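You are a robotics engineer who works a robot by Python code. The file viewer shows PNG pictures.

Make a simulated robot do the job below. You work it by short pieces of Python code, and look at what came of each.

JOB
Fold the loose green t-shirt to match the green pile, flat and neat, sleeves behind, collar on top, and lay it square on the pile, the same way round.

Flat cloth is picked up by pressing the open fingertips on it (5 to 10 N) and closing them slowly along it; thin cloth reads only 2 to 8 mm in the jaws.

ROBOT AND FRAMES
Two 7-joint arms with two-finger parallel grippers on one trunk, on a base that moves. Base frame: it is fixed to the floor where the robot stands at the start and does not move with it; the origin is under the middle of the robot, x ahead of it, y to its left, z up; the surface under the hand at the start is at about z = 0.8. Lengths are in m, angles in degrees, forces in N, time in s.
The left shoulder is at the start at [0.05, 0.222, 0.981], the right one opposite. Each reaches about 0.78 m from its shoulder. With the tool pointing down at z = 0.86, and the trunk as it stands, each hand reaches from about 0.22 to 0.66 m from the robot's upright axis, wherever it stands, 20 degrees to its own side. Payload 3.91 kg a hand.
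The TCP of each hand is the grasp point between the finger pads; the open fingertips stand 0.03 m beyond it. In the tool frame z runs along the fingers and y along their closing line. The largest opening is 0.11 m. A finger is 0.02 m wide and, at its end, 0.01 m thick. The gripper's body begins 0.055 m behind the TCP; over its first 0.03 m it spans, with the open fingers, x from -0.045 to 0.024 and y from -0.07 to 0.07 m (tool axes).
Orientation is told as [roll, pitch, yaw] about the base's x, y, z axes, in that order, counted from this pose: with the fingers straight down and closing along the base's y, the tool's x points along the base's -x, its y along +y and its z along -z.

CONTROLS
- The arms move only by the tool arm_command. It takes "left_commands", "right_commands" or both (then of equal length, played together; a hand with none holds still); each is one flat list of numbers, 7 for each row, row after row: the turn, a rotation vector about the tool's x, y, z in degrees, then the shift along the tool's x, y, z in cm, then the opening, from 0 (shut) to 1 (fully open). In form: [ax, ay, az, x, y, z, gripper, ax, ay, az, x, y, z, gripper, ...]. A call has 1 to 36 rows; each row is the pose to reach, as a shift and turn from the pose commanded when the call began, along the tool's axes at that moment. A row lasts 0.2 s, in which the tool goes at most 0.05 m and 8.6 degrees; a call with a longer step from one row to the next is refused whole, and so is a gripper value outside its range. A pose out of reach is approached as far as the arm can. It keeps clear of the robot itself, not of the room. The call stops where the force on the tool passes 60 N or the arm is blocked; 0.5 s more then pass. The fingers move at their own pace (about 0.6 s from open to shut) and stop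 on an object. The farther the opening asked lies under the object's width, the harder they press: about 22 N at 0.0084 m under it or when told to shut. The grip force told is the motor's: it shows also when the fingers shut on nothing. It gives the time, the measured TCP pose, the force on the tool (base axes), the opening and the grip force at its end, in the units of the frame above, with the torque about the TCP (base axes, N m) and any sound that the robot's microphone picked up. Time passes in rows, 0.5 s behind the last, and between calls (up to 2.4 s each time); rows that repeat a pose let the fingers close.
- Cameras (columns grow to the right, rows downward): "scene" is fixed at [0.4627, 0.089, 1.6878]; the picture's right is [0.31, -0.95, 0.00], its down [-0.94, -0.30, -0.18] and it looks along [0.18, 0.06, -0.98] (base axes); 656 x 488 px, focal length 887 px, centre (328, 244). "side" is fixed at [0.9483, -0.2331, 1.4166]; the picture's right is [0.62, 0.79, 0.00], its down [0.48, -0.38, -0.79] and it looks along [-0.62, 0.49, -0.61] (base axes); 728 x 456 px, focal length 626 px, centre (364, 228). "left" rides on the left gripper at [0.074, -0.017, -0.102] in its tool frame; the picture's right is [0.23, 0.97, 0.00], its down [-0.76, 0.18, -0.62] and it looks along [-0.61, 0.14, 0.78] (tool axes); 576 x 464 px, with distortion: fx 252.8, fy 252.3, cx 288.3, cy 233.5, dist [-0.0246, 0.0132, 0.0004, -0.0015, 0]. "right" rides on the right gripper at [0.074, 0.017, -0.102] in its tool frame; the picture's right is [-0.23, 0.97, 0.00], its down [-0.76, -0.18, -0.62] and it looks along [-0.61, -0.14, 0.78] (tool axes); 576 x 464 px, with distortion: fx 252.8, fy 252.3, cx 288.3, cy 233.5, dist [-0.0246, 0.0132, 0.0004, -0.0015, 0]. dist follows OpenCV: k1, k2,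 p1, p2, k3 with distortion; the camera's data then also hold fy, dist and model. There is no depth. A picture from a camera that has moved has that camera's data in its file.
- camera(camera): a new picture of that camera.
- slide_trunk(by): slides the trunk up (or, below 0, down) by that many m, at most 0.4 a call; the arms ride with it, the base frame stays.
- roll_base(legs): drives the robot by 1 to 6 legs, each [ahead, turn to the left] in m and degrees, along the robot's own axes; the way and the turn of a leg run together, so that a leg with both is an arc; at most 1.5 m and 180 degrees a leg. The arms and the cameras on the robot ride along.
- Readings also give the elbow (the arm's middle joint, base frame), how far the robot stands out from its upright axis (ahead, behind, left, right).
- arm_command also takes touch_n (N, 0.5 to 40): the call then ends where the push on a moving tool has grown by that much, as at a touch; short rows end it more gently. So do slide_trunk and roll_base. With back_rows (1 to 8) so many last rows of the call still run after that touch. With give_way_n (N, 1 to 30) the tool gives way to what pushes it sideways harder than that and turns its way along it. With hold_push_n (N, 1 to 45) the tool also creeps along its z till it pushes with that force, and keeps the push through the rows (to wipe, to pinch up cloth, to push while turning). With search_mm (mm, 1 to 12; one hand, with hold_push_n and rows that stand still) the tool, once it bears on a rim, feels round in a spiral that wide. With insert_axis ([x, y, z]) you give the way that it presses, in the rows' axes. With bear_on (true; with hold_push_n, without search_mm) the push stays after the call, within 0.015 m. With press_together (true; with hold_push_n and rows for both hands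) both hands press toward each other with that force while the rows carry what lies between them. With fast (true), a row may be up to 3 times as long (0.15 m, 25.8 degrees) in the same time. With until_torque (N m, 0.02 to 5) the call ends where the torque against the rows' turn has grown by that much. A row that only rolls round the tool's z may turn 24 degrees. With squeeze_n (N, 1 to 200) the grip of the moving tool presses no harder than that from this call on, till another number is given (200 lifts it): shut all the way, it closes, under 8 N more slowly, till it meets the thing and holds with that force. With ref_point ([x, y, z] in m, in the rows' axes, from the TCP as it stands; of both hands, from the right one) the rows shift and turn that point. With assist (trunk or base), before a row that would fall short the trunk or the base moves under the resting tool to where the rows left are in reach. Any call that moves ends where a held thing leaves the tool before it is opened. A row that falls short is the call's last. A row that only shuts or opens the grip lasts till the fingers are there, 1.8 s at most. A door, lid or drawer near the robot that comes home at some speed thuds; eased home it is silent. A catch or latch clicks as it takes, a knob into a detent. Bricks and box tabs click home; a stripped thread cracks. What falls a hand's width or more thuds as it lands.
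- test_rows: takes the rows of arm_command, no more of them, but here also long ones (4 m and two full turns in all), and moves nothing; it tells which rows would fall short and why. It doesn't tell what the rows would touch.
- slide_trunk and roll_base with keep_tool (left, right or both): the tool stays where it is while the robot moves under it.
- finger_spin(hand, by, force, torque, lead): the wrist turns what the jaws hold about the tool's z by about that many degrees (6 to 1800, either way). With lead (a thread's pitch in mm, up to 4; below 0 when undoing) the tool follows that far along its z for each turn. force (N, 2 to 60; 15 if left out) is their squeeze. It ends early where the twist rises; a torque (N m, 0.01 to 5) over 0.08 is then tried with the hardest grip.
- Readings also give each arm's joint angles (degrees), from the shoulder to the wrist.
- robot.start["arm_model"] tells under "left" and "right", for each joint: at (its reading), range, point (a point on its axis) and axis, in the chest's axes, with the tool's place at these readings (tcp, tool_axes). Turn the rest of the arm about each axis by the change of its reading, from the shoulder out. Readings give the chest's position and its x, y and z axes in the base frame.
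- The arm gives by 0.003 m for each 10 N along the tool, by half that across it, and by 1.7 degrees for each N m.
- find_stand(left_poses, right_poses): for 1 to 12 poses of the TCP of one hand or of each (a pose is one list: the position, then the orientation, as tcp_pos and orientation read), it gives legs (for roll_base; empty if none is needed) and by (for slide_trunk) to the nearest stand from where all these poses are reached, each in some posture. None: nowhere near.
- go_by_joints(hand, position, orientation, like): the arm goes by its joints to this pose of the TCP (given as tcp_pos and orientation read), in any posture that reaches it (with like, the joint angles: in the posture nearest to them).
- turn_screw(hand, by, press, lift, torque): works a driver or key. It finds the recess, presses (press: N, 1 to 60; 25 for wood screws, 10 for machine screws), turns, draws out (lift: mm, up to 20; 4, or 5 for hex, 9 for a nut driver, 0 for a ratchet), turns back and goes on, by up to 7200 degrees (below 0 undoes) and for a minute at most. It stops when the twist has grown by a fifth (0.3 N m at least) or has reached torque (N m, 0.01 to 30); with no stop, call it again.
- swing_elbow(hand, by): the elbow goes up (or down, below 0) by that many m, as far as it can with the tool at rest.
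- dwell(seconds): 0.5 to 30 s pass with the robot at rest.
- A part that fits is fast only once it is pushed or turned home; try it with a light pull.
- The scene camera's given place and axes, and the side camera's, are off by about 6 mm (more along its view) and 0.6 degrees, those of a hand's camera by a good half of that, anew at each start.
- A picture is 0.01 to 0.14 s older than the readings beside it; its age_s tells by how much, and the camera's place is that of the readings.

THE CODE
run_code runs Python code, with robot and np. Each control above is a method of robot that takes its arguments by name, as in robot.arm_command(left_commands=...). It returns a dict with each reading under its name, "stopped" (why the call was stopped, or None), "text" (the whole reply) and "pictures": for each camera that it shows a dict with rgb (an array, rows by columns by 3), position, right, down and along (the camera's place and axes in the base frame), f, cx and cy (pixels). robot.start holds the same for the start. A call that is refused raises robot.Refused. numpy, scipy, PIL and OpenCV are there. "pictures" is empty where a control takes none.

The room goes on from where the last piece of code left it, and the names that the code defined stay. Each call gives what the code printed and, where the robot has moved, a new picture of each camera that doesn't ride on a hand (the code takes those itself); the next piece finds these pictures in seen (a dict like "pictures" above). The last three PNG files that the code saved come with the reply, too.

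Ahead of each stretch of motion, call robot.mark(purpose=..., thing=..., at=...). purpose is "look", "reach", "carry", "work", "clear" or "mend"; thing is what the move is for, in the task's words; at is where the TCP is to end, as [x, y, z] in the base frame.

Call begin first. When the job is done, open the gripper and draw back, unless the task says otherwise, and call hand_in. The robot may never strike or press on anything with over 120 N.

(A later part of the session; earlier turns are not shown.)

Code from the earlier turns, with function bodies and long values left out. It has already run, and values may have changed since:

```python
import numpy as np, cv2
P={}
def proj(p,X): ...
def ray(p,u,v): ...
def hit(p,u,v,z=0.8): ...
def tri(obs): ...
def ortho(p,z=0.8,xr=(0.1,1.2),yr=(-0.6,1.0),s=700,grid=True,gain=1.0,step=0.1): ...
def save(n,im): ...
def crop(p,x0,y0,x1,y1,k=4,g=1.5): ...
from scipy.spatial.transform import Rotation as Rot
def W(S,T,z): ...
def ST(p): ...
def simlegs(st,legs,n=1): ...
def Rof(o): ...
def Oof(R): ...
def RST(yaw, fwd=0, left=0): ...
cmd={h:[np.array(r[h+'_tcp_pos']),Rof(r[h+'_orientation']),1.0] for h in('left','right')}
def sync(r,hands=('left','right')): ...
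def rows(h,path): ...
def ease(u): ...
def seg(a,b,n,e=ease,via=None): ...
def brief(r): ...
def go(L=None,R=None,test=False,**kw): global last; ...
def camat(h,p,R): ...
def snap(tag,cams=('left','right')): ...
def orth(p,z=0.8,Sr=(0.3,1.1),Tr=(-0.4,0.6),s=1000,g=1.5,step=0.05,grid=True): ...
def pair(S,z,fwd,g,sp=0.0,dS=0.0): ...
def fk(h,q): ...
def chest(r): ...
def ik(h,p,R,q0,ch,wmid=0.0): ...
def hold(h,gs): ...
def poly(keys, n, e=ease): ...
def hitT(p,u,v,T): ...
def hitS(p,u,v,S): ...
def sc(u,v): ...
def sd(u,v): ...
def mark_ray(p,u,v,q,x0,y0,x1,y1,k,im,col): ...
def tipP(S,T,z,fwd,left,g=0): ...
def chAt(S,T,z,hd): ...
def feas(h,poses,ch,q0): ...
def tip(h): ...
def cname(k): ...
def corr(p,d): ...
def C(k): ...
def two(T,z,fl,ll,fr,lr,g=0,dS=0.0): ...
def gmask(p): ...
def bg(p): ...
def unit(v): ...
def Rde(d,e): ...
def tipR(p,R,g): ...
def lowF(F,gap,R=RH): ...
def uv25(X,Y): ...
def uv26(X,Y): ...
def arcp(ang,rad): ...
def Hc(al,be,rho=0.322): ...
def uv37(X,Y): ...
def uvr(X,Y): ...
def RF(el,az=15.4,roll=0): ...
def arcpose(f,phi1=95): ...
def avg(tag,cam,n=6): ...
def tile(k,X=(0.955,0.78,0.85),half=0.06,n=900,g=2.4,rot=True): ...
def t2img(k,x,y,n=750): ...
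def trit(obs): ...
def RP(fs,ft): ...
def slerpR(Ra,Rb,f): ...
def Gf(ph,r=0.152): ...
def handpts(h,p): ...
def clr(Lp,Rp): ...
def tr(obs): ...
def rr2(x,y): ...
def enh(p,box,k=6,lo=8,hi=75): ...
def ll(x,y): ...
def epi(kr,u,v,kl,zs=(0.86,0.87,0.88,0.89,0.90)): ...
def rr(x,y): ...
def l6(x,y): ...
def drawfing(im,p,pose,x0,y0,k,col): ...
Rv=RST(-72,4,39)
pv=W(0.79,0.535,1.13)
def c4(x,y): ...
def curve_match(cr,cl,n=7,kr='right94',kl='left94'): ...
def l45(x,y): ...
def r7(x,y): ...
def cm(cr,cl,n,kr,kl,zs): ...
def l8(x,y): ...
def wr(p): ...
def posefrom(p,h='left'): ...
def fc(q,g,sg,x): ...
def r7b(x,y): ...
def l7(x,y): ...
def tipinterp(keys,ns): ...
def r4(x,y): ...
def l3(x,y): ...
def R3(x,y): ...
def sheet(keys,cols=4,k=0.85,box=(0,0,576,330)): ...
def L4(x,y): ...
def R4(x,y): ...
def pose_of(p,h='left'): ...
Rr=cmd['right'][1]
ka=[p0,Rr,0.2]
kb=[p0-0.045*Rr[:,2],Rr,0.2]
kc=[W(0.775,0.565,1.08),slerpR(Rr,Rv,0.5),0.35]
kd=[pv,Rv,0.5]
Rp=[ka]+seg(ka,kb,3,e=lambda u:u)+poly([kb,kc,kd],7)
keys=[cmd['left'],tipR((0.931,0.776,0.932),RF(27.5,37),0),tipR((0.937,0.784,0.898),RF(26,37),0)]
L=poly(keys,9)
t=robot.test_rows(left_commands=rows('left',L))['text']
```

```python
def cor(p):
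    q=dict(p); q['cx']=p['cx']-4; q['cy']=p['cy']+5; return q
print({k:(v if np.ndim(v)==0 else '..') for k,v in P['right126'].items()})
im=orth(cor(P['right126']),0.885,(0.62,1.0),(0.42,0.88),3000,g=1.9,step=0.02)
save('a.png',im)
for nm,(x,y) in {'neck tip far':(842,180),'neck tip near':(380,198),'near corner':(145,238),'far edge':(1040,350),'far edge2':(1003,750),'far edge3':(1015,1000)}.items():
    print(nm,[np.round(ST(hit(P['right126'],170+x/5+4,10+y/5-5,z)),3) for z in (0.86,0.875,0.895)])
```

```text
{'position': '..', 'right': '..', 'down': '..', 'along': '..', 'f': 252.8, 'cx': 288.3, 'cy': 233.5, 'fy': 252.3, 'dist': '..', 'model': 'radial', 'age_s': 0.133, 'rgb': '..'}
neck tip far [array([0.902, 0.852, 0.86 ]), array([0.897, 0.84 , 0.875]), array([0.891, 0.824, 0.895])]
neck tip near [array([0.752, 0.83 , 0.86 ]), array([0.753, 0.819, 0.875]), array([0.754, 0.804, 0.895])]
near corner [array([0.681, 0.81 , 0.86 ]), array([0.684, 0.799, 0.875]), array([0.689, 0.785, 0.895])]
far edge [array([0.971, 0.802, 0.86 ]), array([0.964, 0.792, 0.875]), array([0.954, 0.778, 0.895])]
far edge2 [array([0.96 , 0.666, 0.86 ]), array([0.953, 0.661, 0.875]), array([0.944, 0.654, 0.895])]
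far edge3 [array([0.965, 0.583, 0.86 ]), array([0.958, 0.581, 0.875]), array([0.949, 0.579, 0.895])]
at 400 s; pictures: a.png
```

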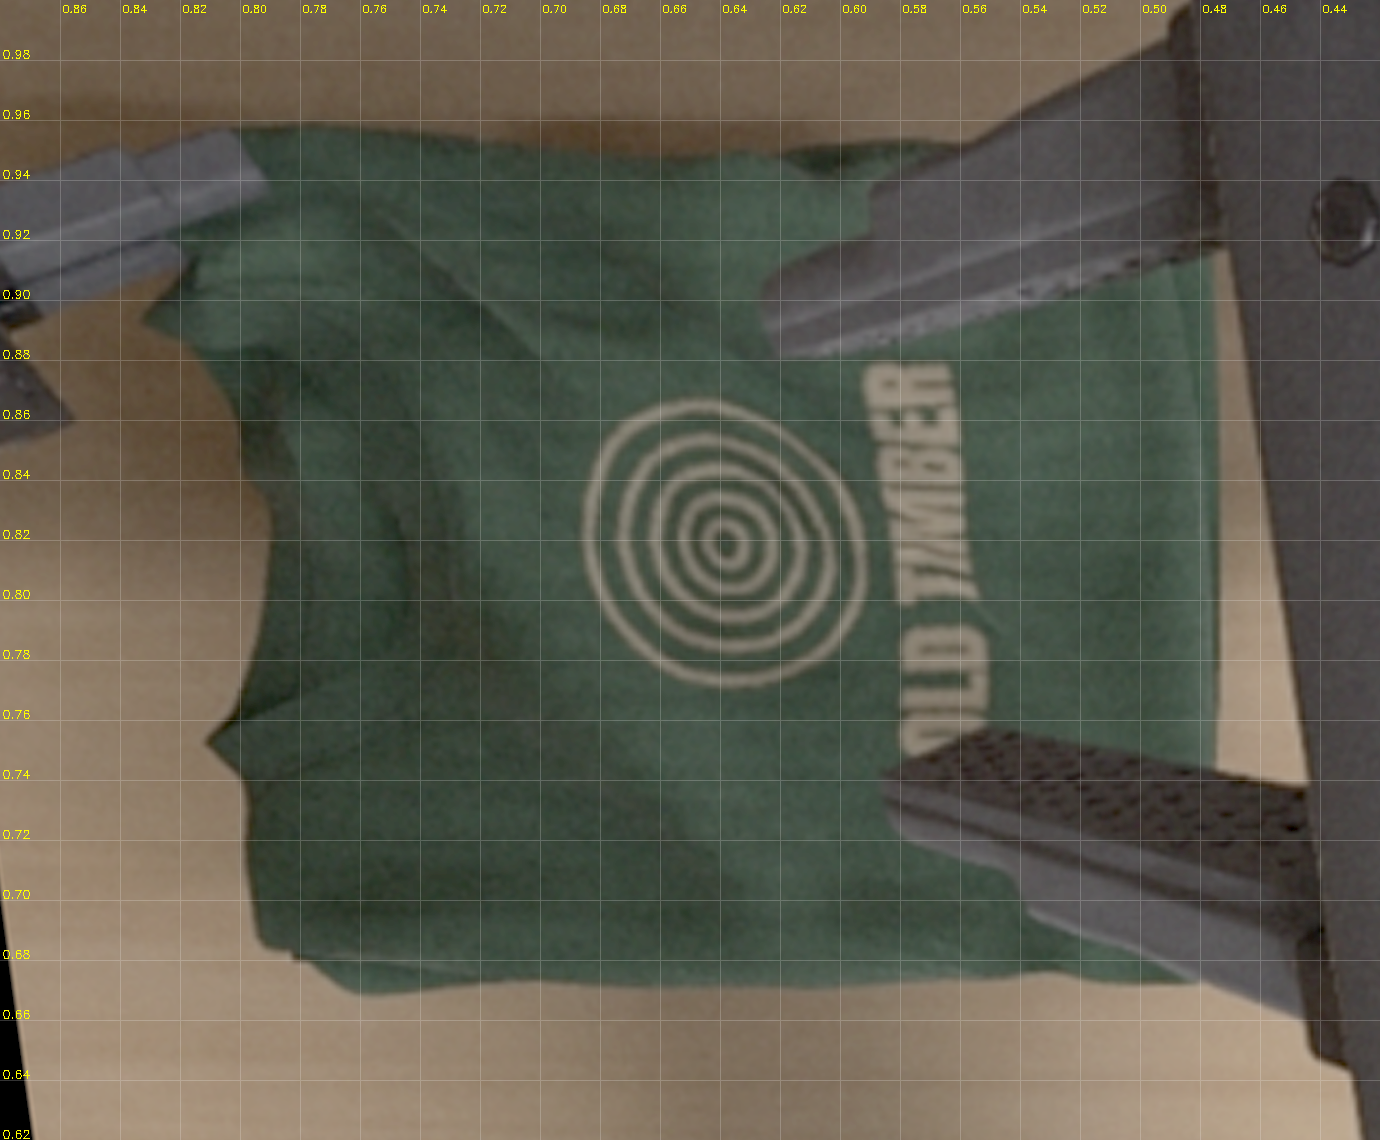

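```python
Rl=RF(25,37)
kd=tipR((0.932,0.781,0.886),Rl,0)
L=seg(cmd['left'],kd,3)
print([wr(p) for p in L])
t=robot.test_rows(left_commands=rows('left',L))['text']; print(t)
if t.startswith('every') and max(wr(p) for p in L)<=0.573:
    robot.mark(purpose='mend',thing="t-shirt's far shoulder",at=[float(x) for x in L[-1][0]])
    r=go(L=L)
    k1=tipR((0.932,0.781,0.891),Rl,0.15)
    k2=tipR((0.922,0.815,0.898),Rl,0.15)
    k3=tipR((0.90,0.84,0.925),RF(28,35),0.25)
    L=[k1,k1]+seg(k1,k2,4,e=lambda u:u)+seg(k2,k3,3,e=lambda u:u)
    print([wr(p) for p in L])
    t=robot.test_rows(left_commands=rows('left',L))['text']; print(t)
    if t.startswith('every'):
        robot.mark(purpose='clear',thing="t-shirt's far shoulder",at=[float(x) for x in L[-1][0]])
        r=go(L=L)
    for c in ['left','right']: avg('127',c,4)
    save('a.png',enh(P['right127'],(170,10,420,300),k=5,lo=3,hi=110))
    save('b.png',enh(P['left127'],(0,0,400,300),k=4,lo=3,hi=110))
```

```text
[0.565, 0.565, 0.564]
every row is in reach
t 400.6 stopped None
  left ST [0.9157 0.8032 0.8982] o [64.9, 0.2, -136.8] F [-0.   1.4  1.4] gap 0.0024 gf 22.1 q [50.2, 21.6, 2.4, 33.4, -103.3, 73.0, 3.3] elb [0.545 0.838 1.018]
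  right ST [0.7902 0.535  1.1301] o [17.8, 35.6, -61.5] F [ 1.7  1.1 -1.3] gap 0.0553 gf 0.1 q [116.6, 20.4, -112.5, 78.8, -38.7, 51.0, -63.6] elb [0.589 0.198 1.301]
  chest [0.275 0.5   1.18 ] [0.215, 0.5243, 7.2]
[0.563, 0.563, 0.563, 0.564, 0.565, 0.566, 0.563, 0.56, 0.557]
every row is in reach
t 402.9 stopped None
  left ST [0.8851 0.8624 0.9396] o [62.0, 0.2, -138.9] F [-1.9  2.   1.6] gap 0.0276 gf 0.0 q [49.6, 28.6, 5.0, 40.5, -104.7, 83.7, 8.3] elb [0.53  0.871 1.026]
  right ST [0.7903 0.535  1.1301] o [17.8, 35.6, -61.5] F [ 1.7  0.8 -1.2] gap 0.0553 gf 0.1 q [116.6, 20.4, -112.4, 78.8, -38.7, 51.1, -63.6] elb [0.589 0.198 1.3  ]
  chest [0.275 0.5   1.18 ] [0.215, 0.5243, 7.2]
at 403 s; pictures: scene, side, a.png, b.png
```

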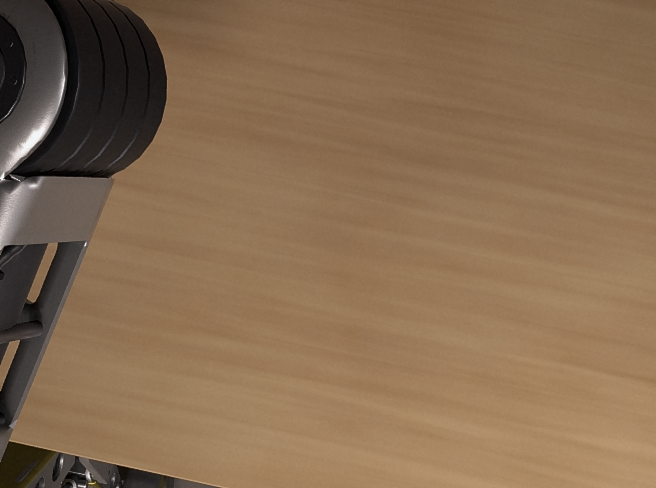

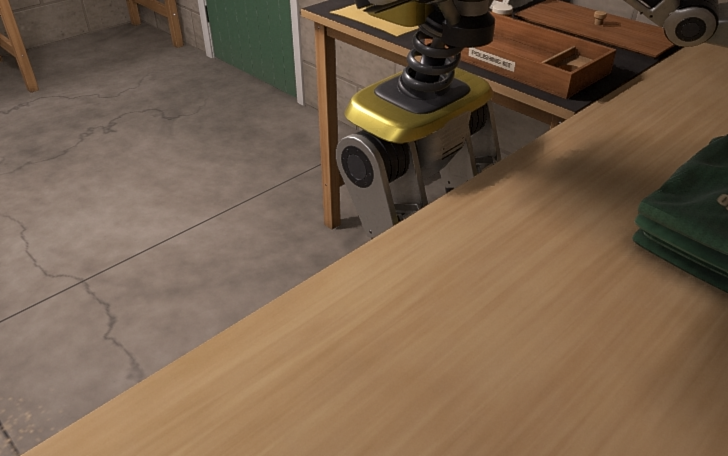

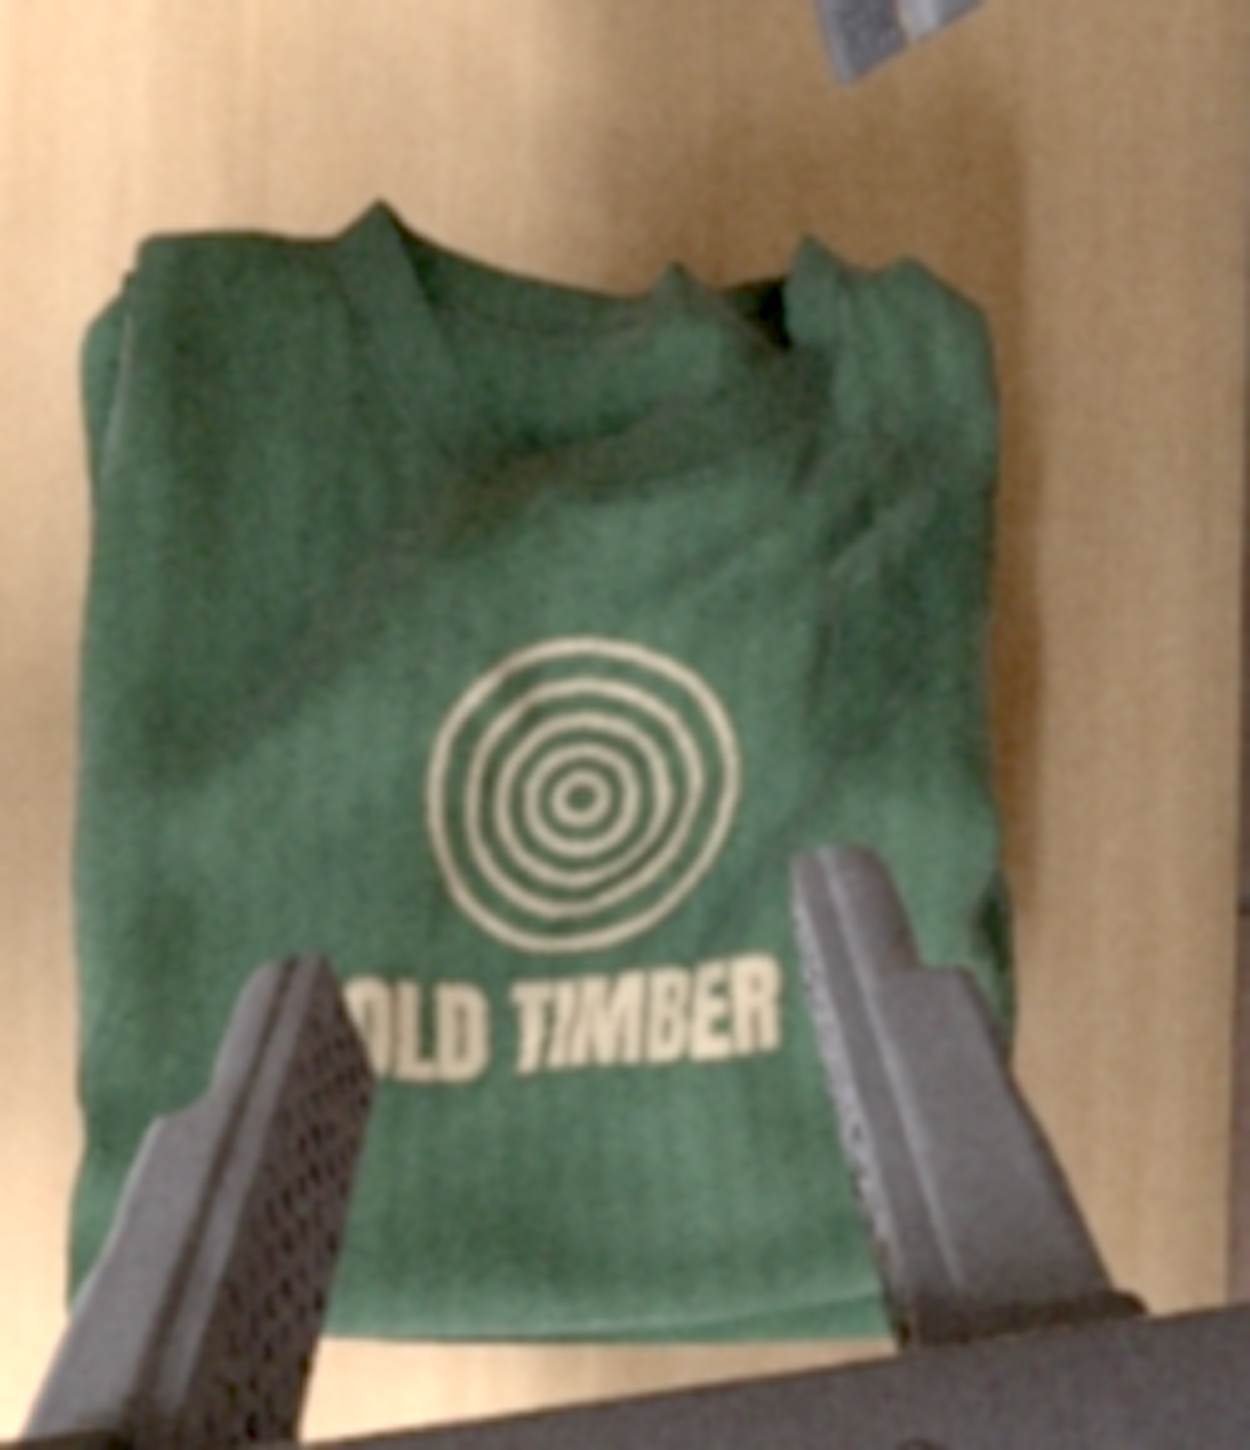

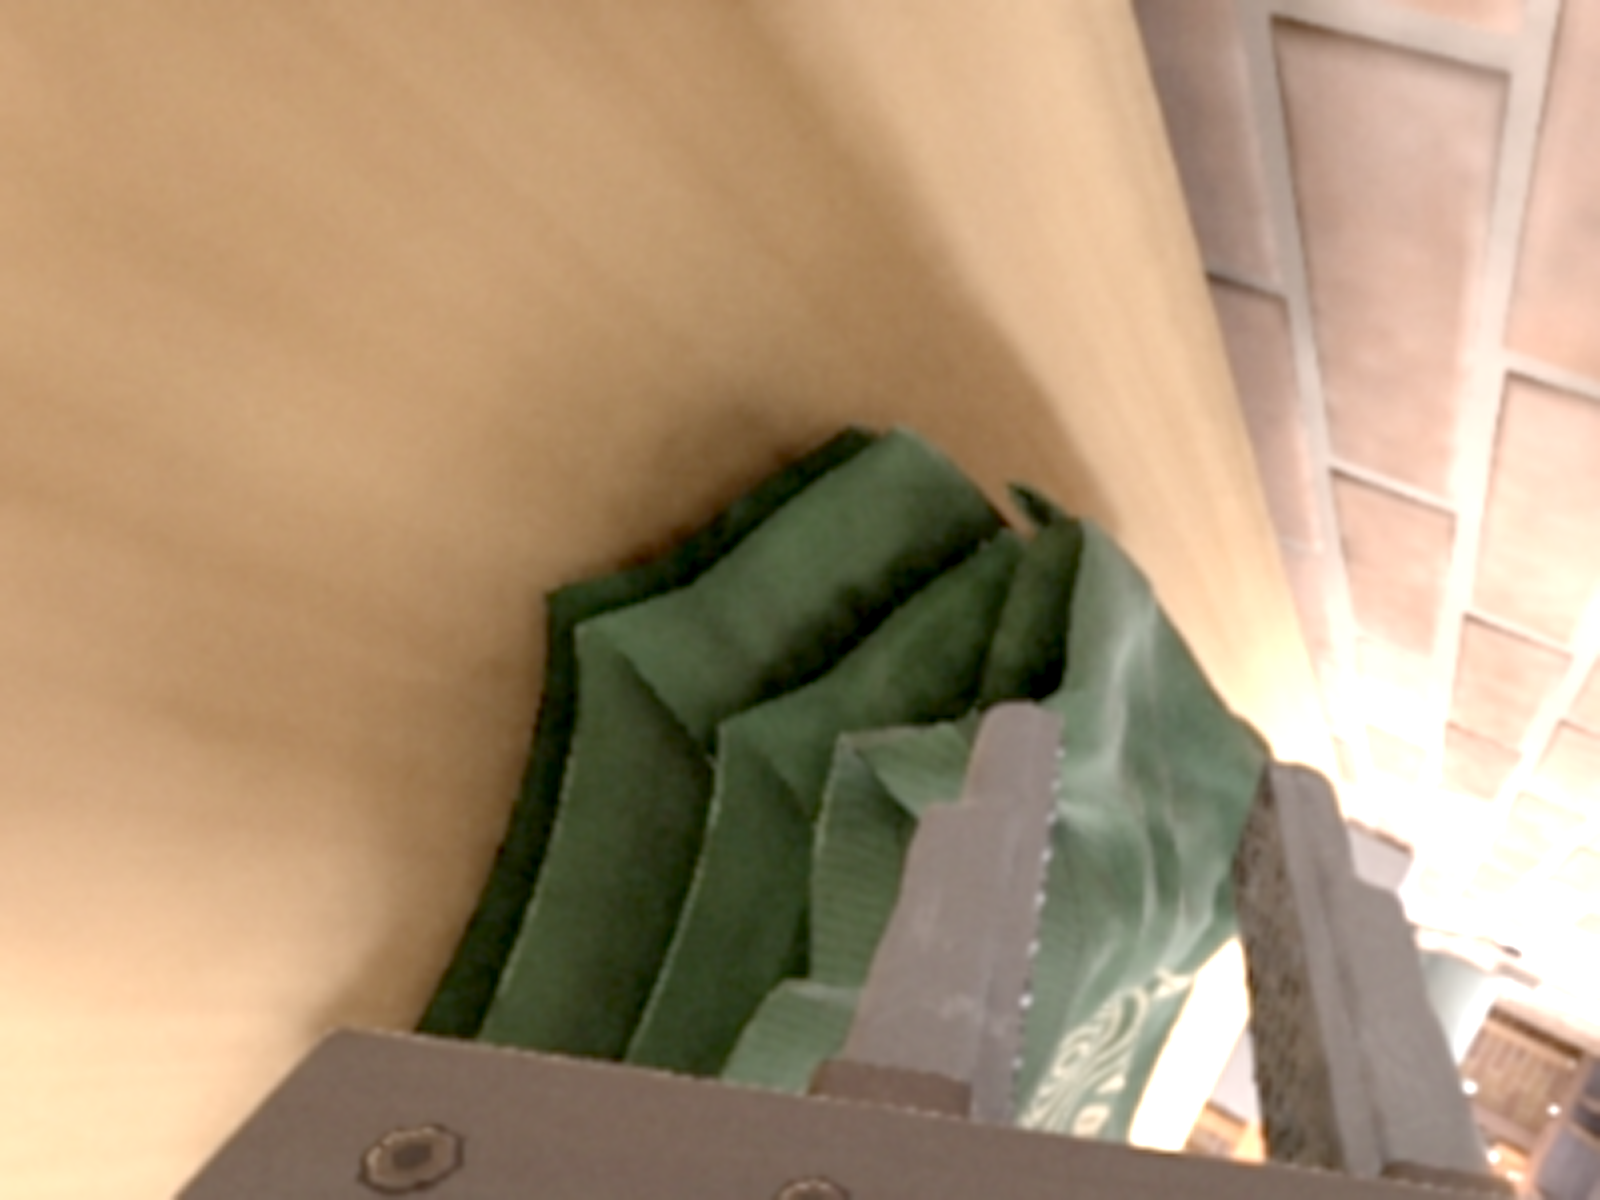

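```python
kf=tipR((0.79,0.865,1.03),RP(37,45),1.0)
print(np.degrees(np.linalg.norm(Rot.from_matrix(cmd['left'][1].T@kf[1]).as_rotvec())))
L=seg(cmd['left'],kf,8)
Rp=[[pv,Rv,1.0]]*len(L)
print([wr(p) for p in L],min(clr(L,Rp)),[round(float(handpts('left',p)[:,2].min()),3) for p in L])
t=robot.test_rows(left_commands=rows('left',L))['text']; print(t)
if t.startswith('every'):
    robot.mark(purpose='clear',thing="folded t-shirt",at=[float(x) for x in L[-1][0]])
    r=go(L=L,R=Rp)
    for c in ['left','right','side']: avg('128',c,8)
    save('a.png',enh(P['right128'],(170,30,420,300),k=5,lo=3,hi=110))
    save('b.png',enh(P['left128'],(140,0,420,310),k=5,lo=3,hi=110))
    save('c.png',enh(P['side128'],(600,100,728,320),k=6,lo=3,hi=110))
```

```text
26.337129747816217
[0.548, 0.535, 0.52, 0.505, 0.49, 0.476, 0.466, 0.459] 0.255 [0.908, 0.916, 0.926, 0.938, 0.95, 0.962, 0.972, 0.979]
every row is in reach
t 405.0 stopped None
  left ST [0.7753 0.8844 1.0478] o [48.6, 19.6, -153.0] F [-0.9  1.8  1.8] gap 0.1095 gf 0.1 q [33.6, 41.7, 11.5, 85.0, -100.0, 98.1, 15.6] elb [0.456 0.927 1.008]
  right ST [0.7904 0.5349 1.1299] o [17.7, 35.6, -61.5] F [ 1.5  1.  -1. ] gap 0.1099 gf 0.0 q [116.5, 20.4, -112.4, 78.8, -38.7, 51.1, -63.6] elb [0.589 0.198 1.3  ]
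  chest [0.275 0.5   1.18 ] [0.215, 0.5243, 7.2]
at 405 s; pictures: scene, side, a.png, b.png, c.png
```

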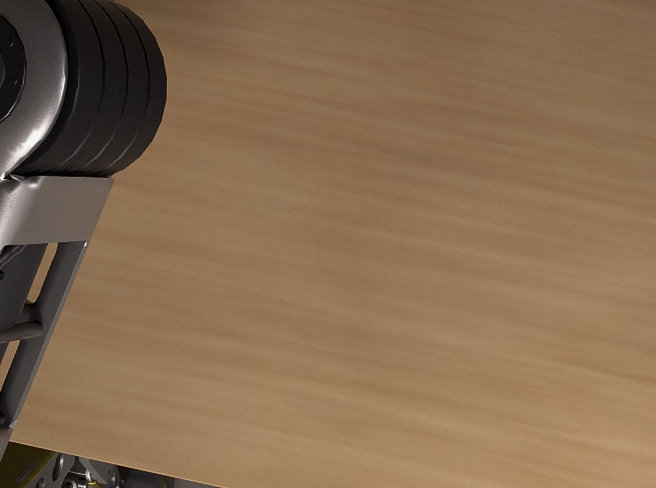

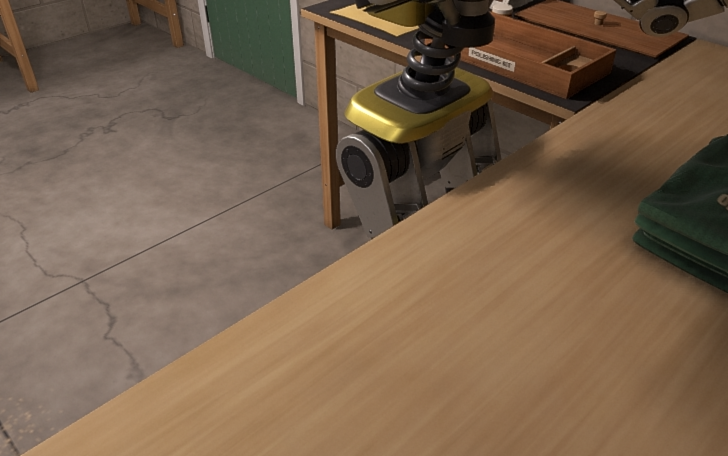

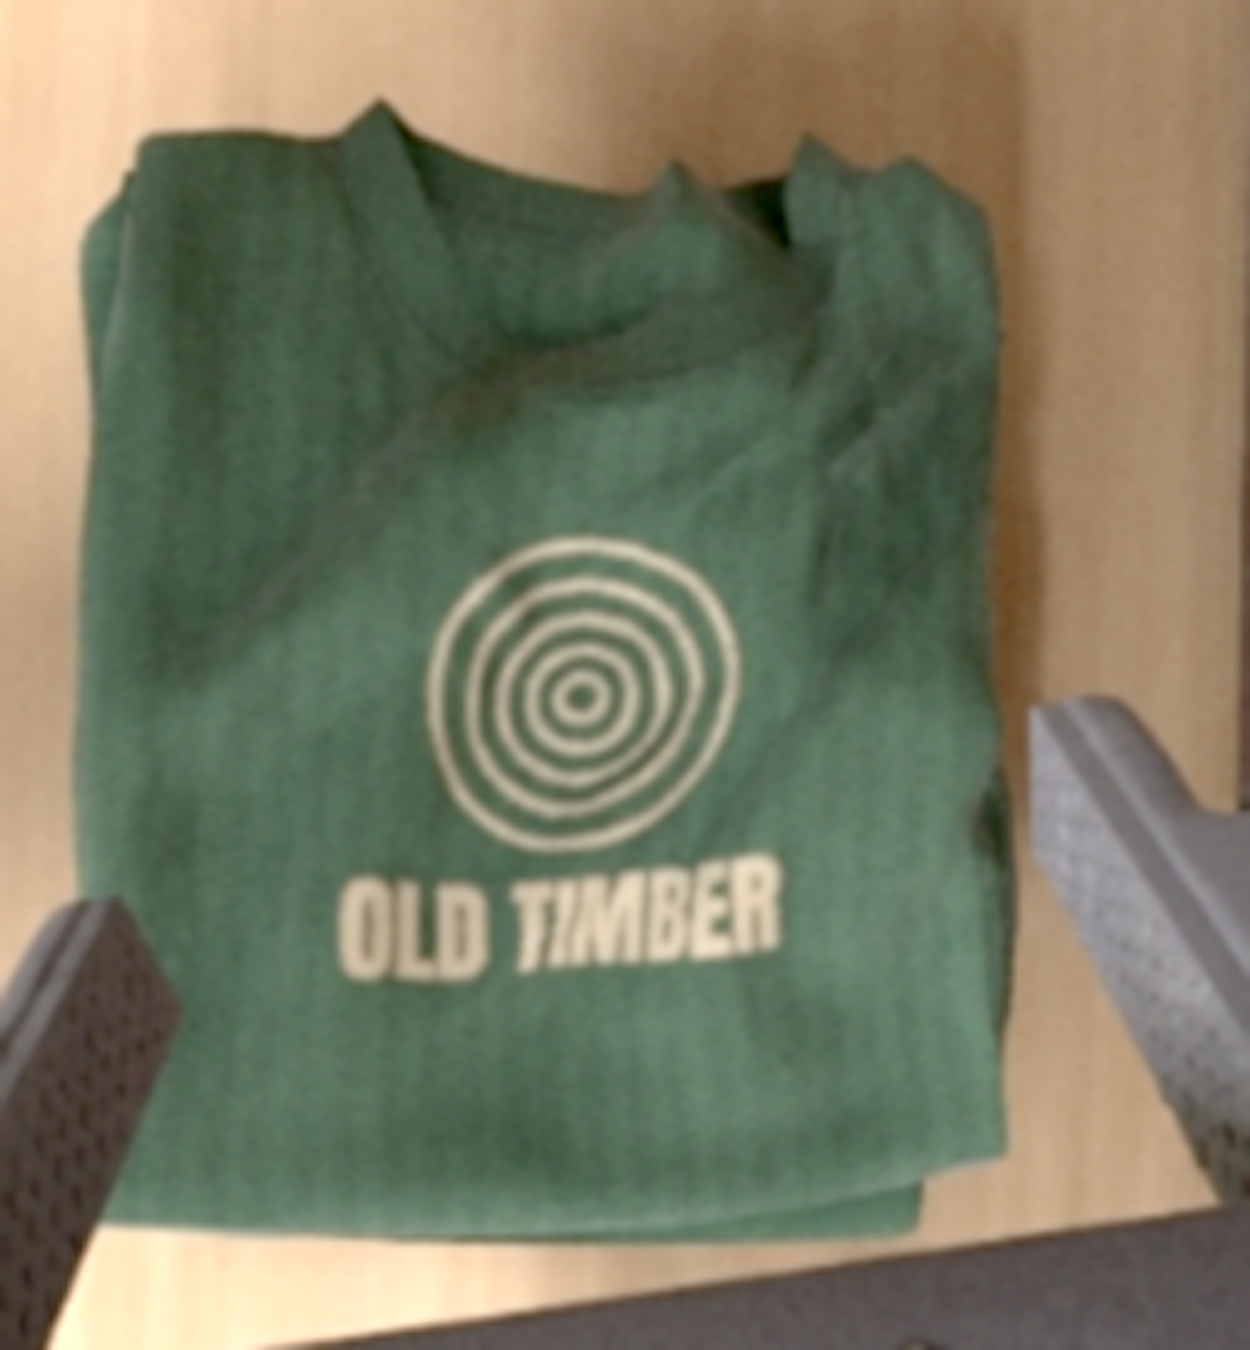

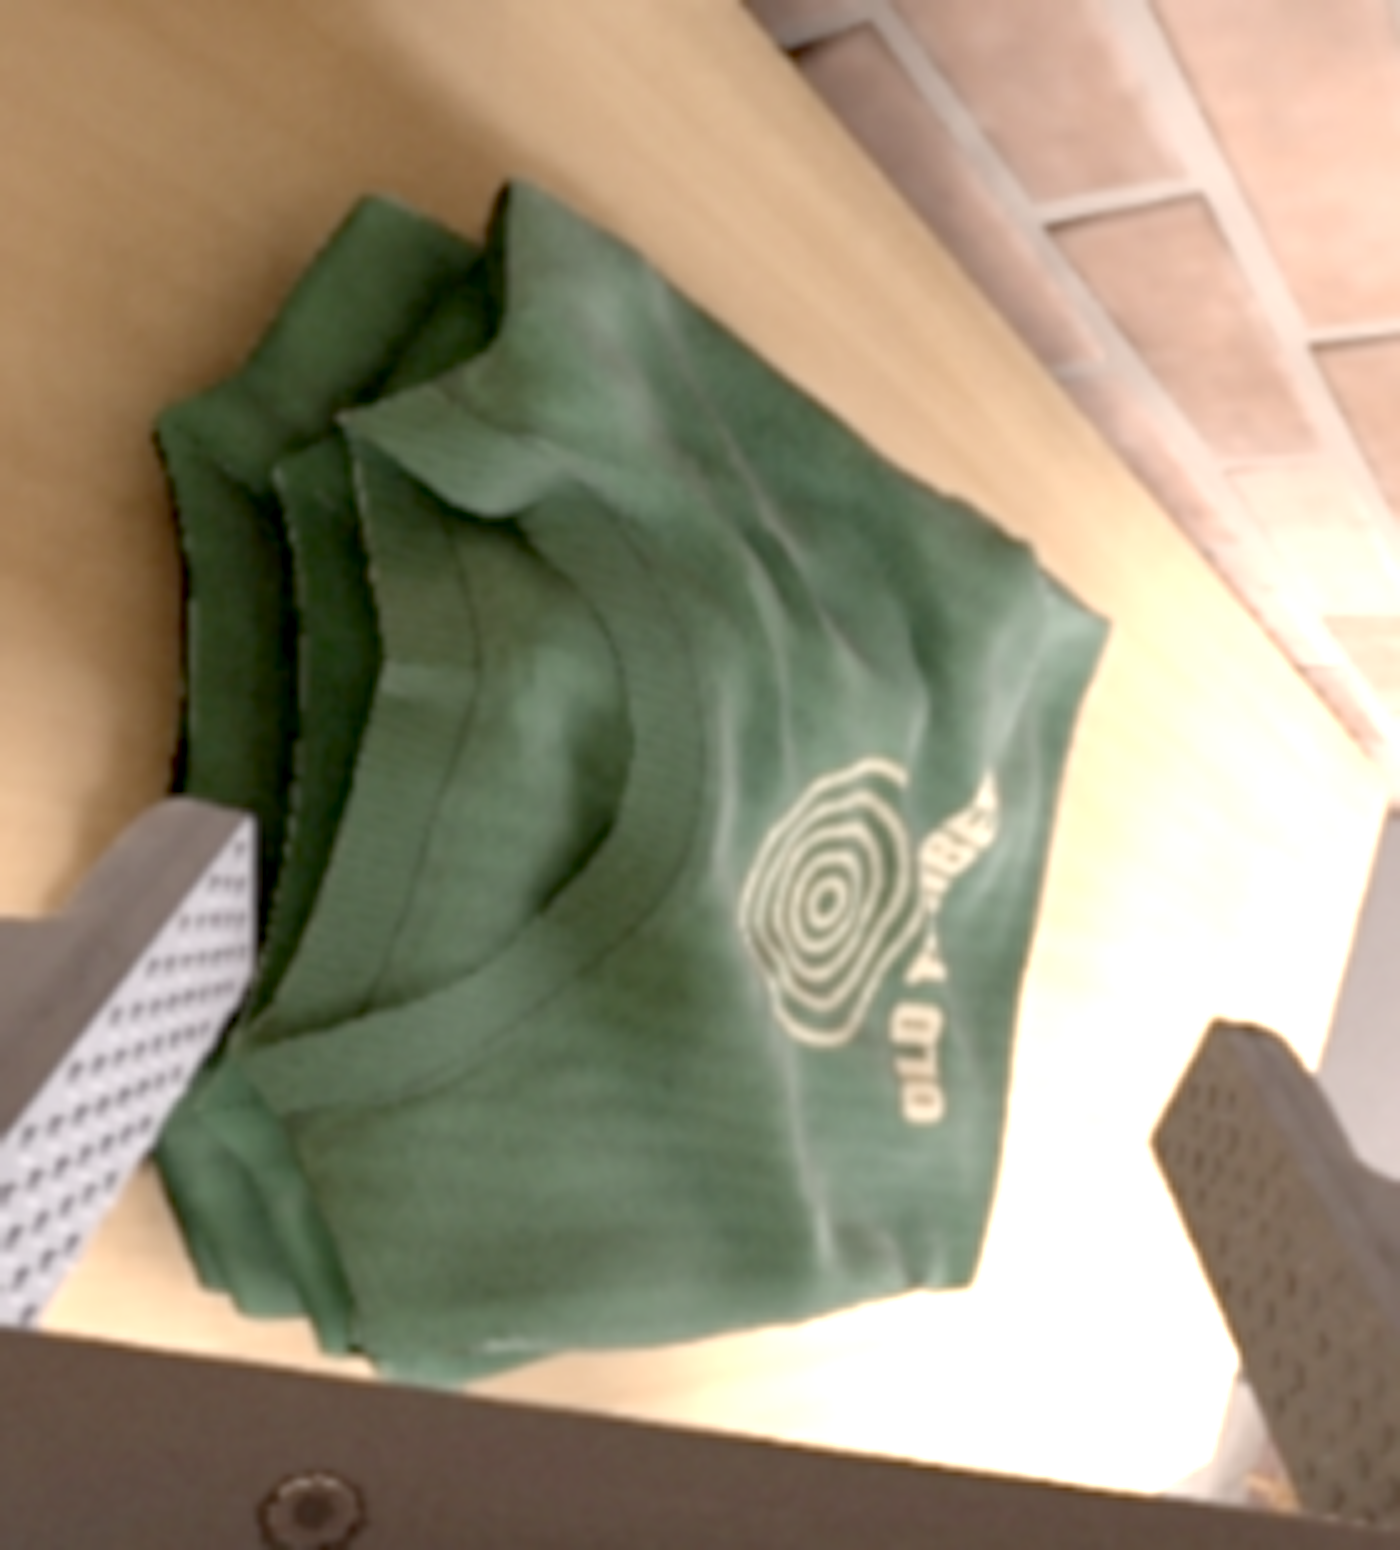

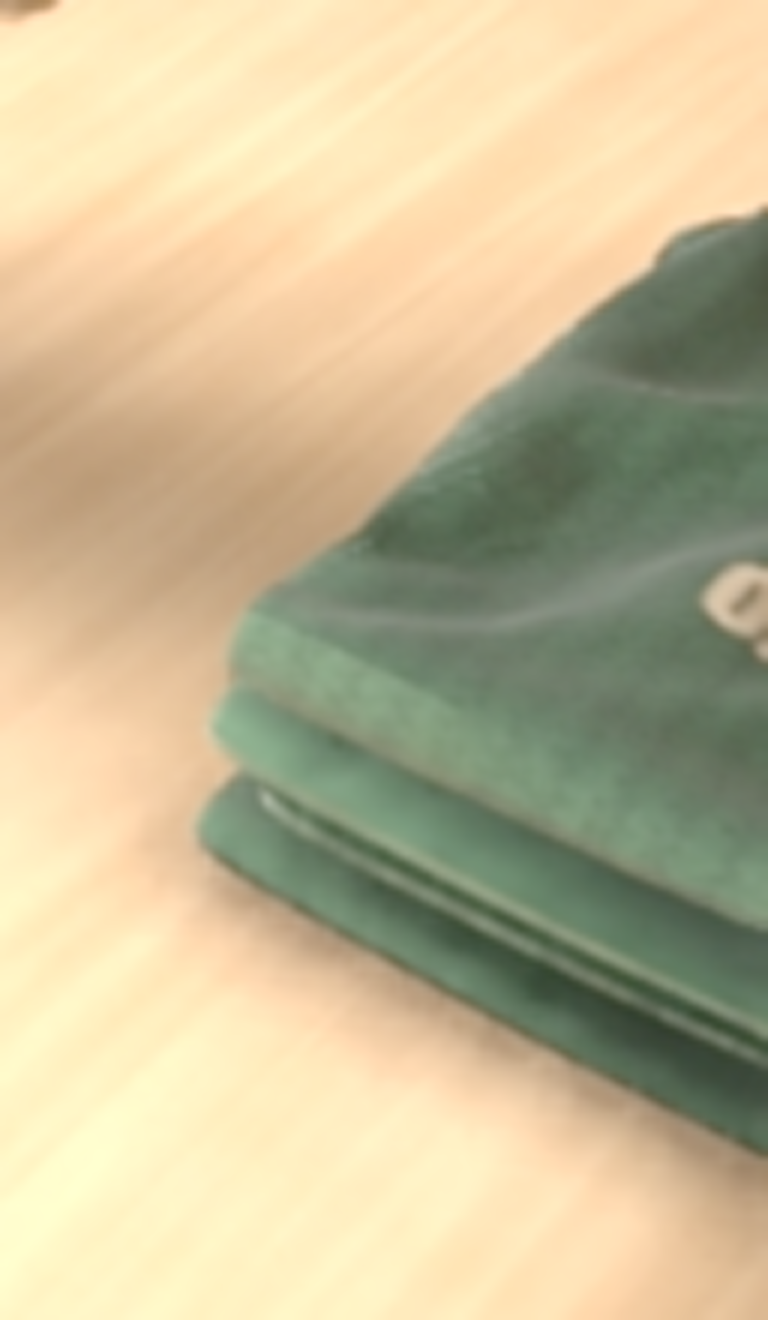

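```python
def L5(x,y): return ('left128',140+x/5,y/5)
def R5(x,y): return ('right128',170+x/5+4,30+y/5-5)
pts=[('print centre',(826,905),(581,697)),('O',(922,1105),(366,928)),('R',(988,800),(757,900)),('far bottom corner',(1110,625),(1004,1153)),
('far neck tip',(340,417),(808,133)),('near neck tip',(235,1050),(380,98)),('collar peak',(385,680),(675,162)),('far shoulder',(512,180),(990,215)),('near shoulder',(355,1340),(145,138)),('shoulder bump',(495,345),(908,155)),('front collar kink',(495,515),(790,235))]
for n,a,b in pts: print(n,tr([L5(*a),R5(*b)]))
# front collar inner edge and ring outline, matched along epipolar lines
cl=[(140+x/5,y/5) for x,y in [(520,525),(580,580),(620,660),(632,740),(615,830),(570,895),(500,950),(400,1000),(250,1045)]]
cr=[(174+x/5,25+y/5) for x,y in [(780,265),(700,300),(620,335),(540,340),(480,320)]]
print('collar'); _=cm(cr,cl,5,'right128','left128',np.arange(0.86,0.93,0.001))
cl=[(140+x/5,y/5) for x,y in [(905,775),(870,760),(815,790),(770,850),(743,915),(765,980),(790,1030),(830,1043),(865,1010),(900,950),(925,880)]]
cr=[(174+x/5,25+y/5) for x,y in [(735,680),(715,590),(650,550),(580,542),(500,570),(445,640),(433,710)]]
print('ring'); _=cm(cr,cl,7,'right128','left128',np.arange(0.86,0.93,0.001))
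```

```text
print centre (array([0.8165, 0.6418, 0.8786]), [[0.5, -1.6], [-1.7, -0.1]])
O (array([0.7539, 0.5692, 0.8881]), [[0.2, -1.1], [-1.5, -0.1]])
R (array([0.8665, 0.5791, 0.894 ]), [[1.0, -2.1], [-2.6, 0.1]])
far bottom corner (array([0.9487, 0.5039, 0.8878]), [[0.6, -1.0], [-1.4, 0.1]])
far neck tip (array([0.8876, 0.8293, 0.8691]), [[1.1, -4.2], [-2.6, 0.4]])
near neck tip (array([0.7533, 0.8319, 0.8654]), [[0.3, -2.1], [-1.5, -0.4]])
collar peak (array([0.8417, 0.8129, 0.8737]), [[1.4, -5.4], [-3.8, 0.1]])
far shoulder (array([0.9456, 0.8022, 0.8769]), [[1.4, -3.9], [-2.4, 0.7]])
near shoulder (array([0.687 , 0.8013, 0.8818]), [[0.1, -1.3], [-1.1, -0.5]])
shoulder bump (array([0.9107, 0.809 , 0.8895]), [[2.3, -6.6], [-4.2, 1.0]])
front collar kink (array([0.8813, 0.792 , 0.8749]), [[0.9, -2.8], [-2.0, 0.3]])
collar
[0.879 0.781 0.871] 0.2
[0.852 0.758 0.888] 0.0
[0.831 0.748 0.885] 0.0
[0.808 0.747 0.878] 0.2
[0.785 0.758 0.866] 0.2
ring
[0.863 0.643 0.886] 2.3
[0.855 0.663 0.897] 0.3
[0.838 0.679 0.889] 0.2
[0.815 0.683 0.882] 0.2
[0.792 0.674 0.88 ] 0.2
[0.778 0.655 0.878] 0.1
[0.773 0.629 0.886] 0.1
at 405 s; pictures: none, as the robot has not moved
```

```python
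im=enh(P['left128'],(220,30,380,220),k=8,lo=15,hi=110).copy()
imr=enh(P['right128'],(260,40,390,280),k=6,lo=10,hi=90).copy()
ptsr=[(830,470),(940,390),(822,560),(815,680),(760,780),(900,700),(970,830),(700,480),(790,420),(880,330)]
for i,(x,y) in enumerate(ptsr):
    u,v=174+x/5,25+y/5
    zs=np.arange(0.87,0.921,0.01)
    X=np.array([hit(P['right128'],u,v,z) for z in zs]); q=(proj(P['left128'],X)-[220,30])*8
    cv2.polylines(im,[q.astype(np.int32)],False,(255,255,0),1)
    for z,qq in zip(zs,q): cv2.circle(im,tuple(int(a) for a in qq),3,(255,0,0) if abs(z-0.9)<1e-3 else (255,255,0),-1)
    cv2.putText(im,str(i),tuple(int(a) for a in q[0]),0,0.8,(255,255,255),2)
    c=(int((170+x/5-260)*6),int((30+y/5-40)*6)); cv2.circle(imr,c,3,(255,255,0),-1); cv2.putText(imr,str(i),c,0,0.7,(255,255,255),1)
    print(i,np.round(ST(X[2]),3))
save('a.png',im); save('b.png',imr)
save('c.png',enh(P['left127'],(200,100,340,300),k=7,lo=10,hi=120))
```

```text
0 [0.89  0.707 0.89 ]
1 [0.925 0.735 0.89 ]
2 [0.888 0.68  0.89 ]
3 [0.887 0.643 0.89 ]
4 [0.87  0.612 0.89 ]
5 [0.913 0.639 0.89 ]
6 [0.936 0.6   0.89 ]
7 [0.85  0.701 0.89 ]
8 [0.878 0.722 0.89 ]
9 [0.905 0.752 0.89 ]
at 405 s; pictures: a.png, b.png, c.png
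```

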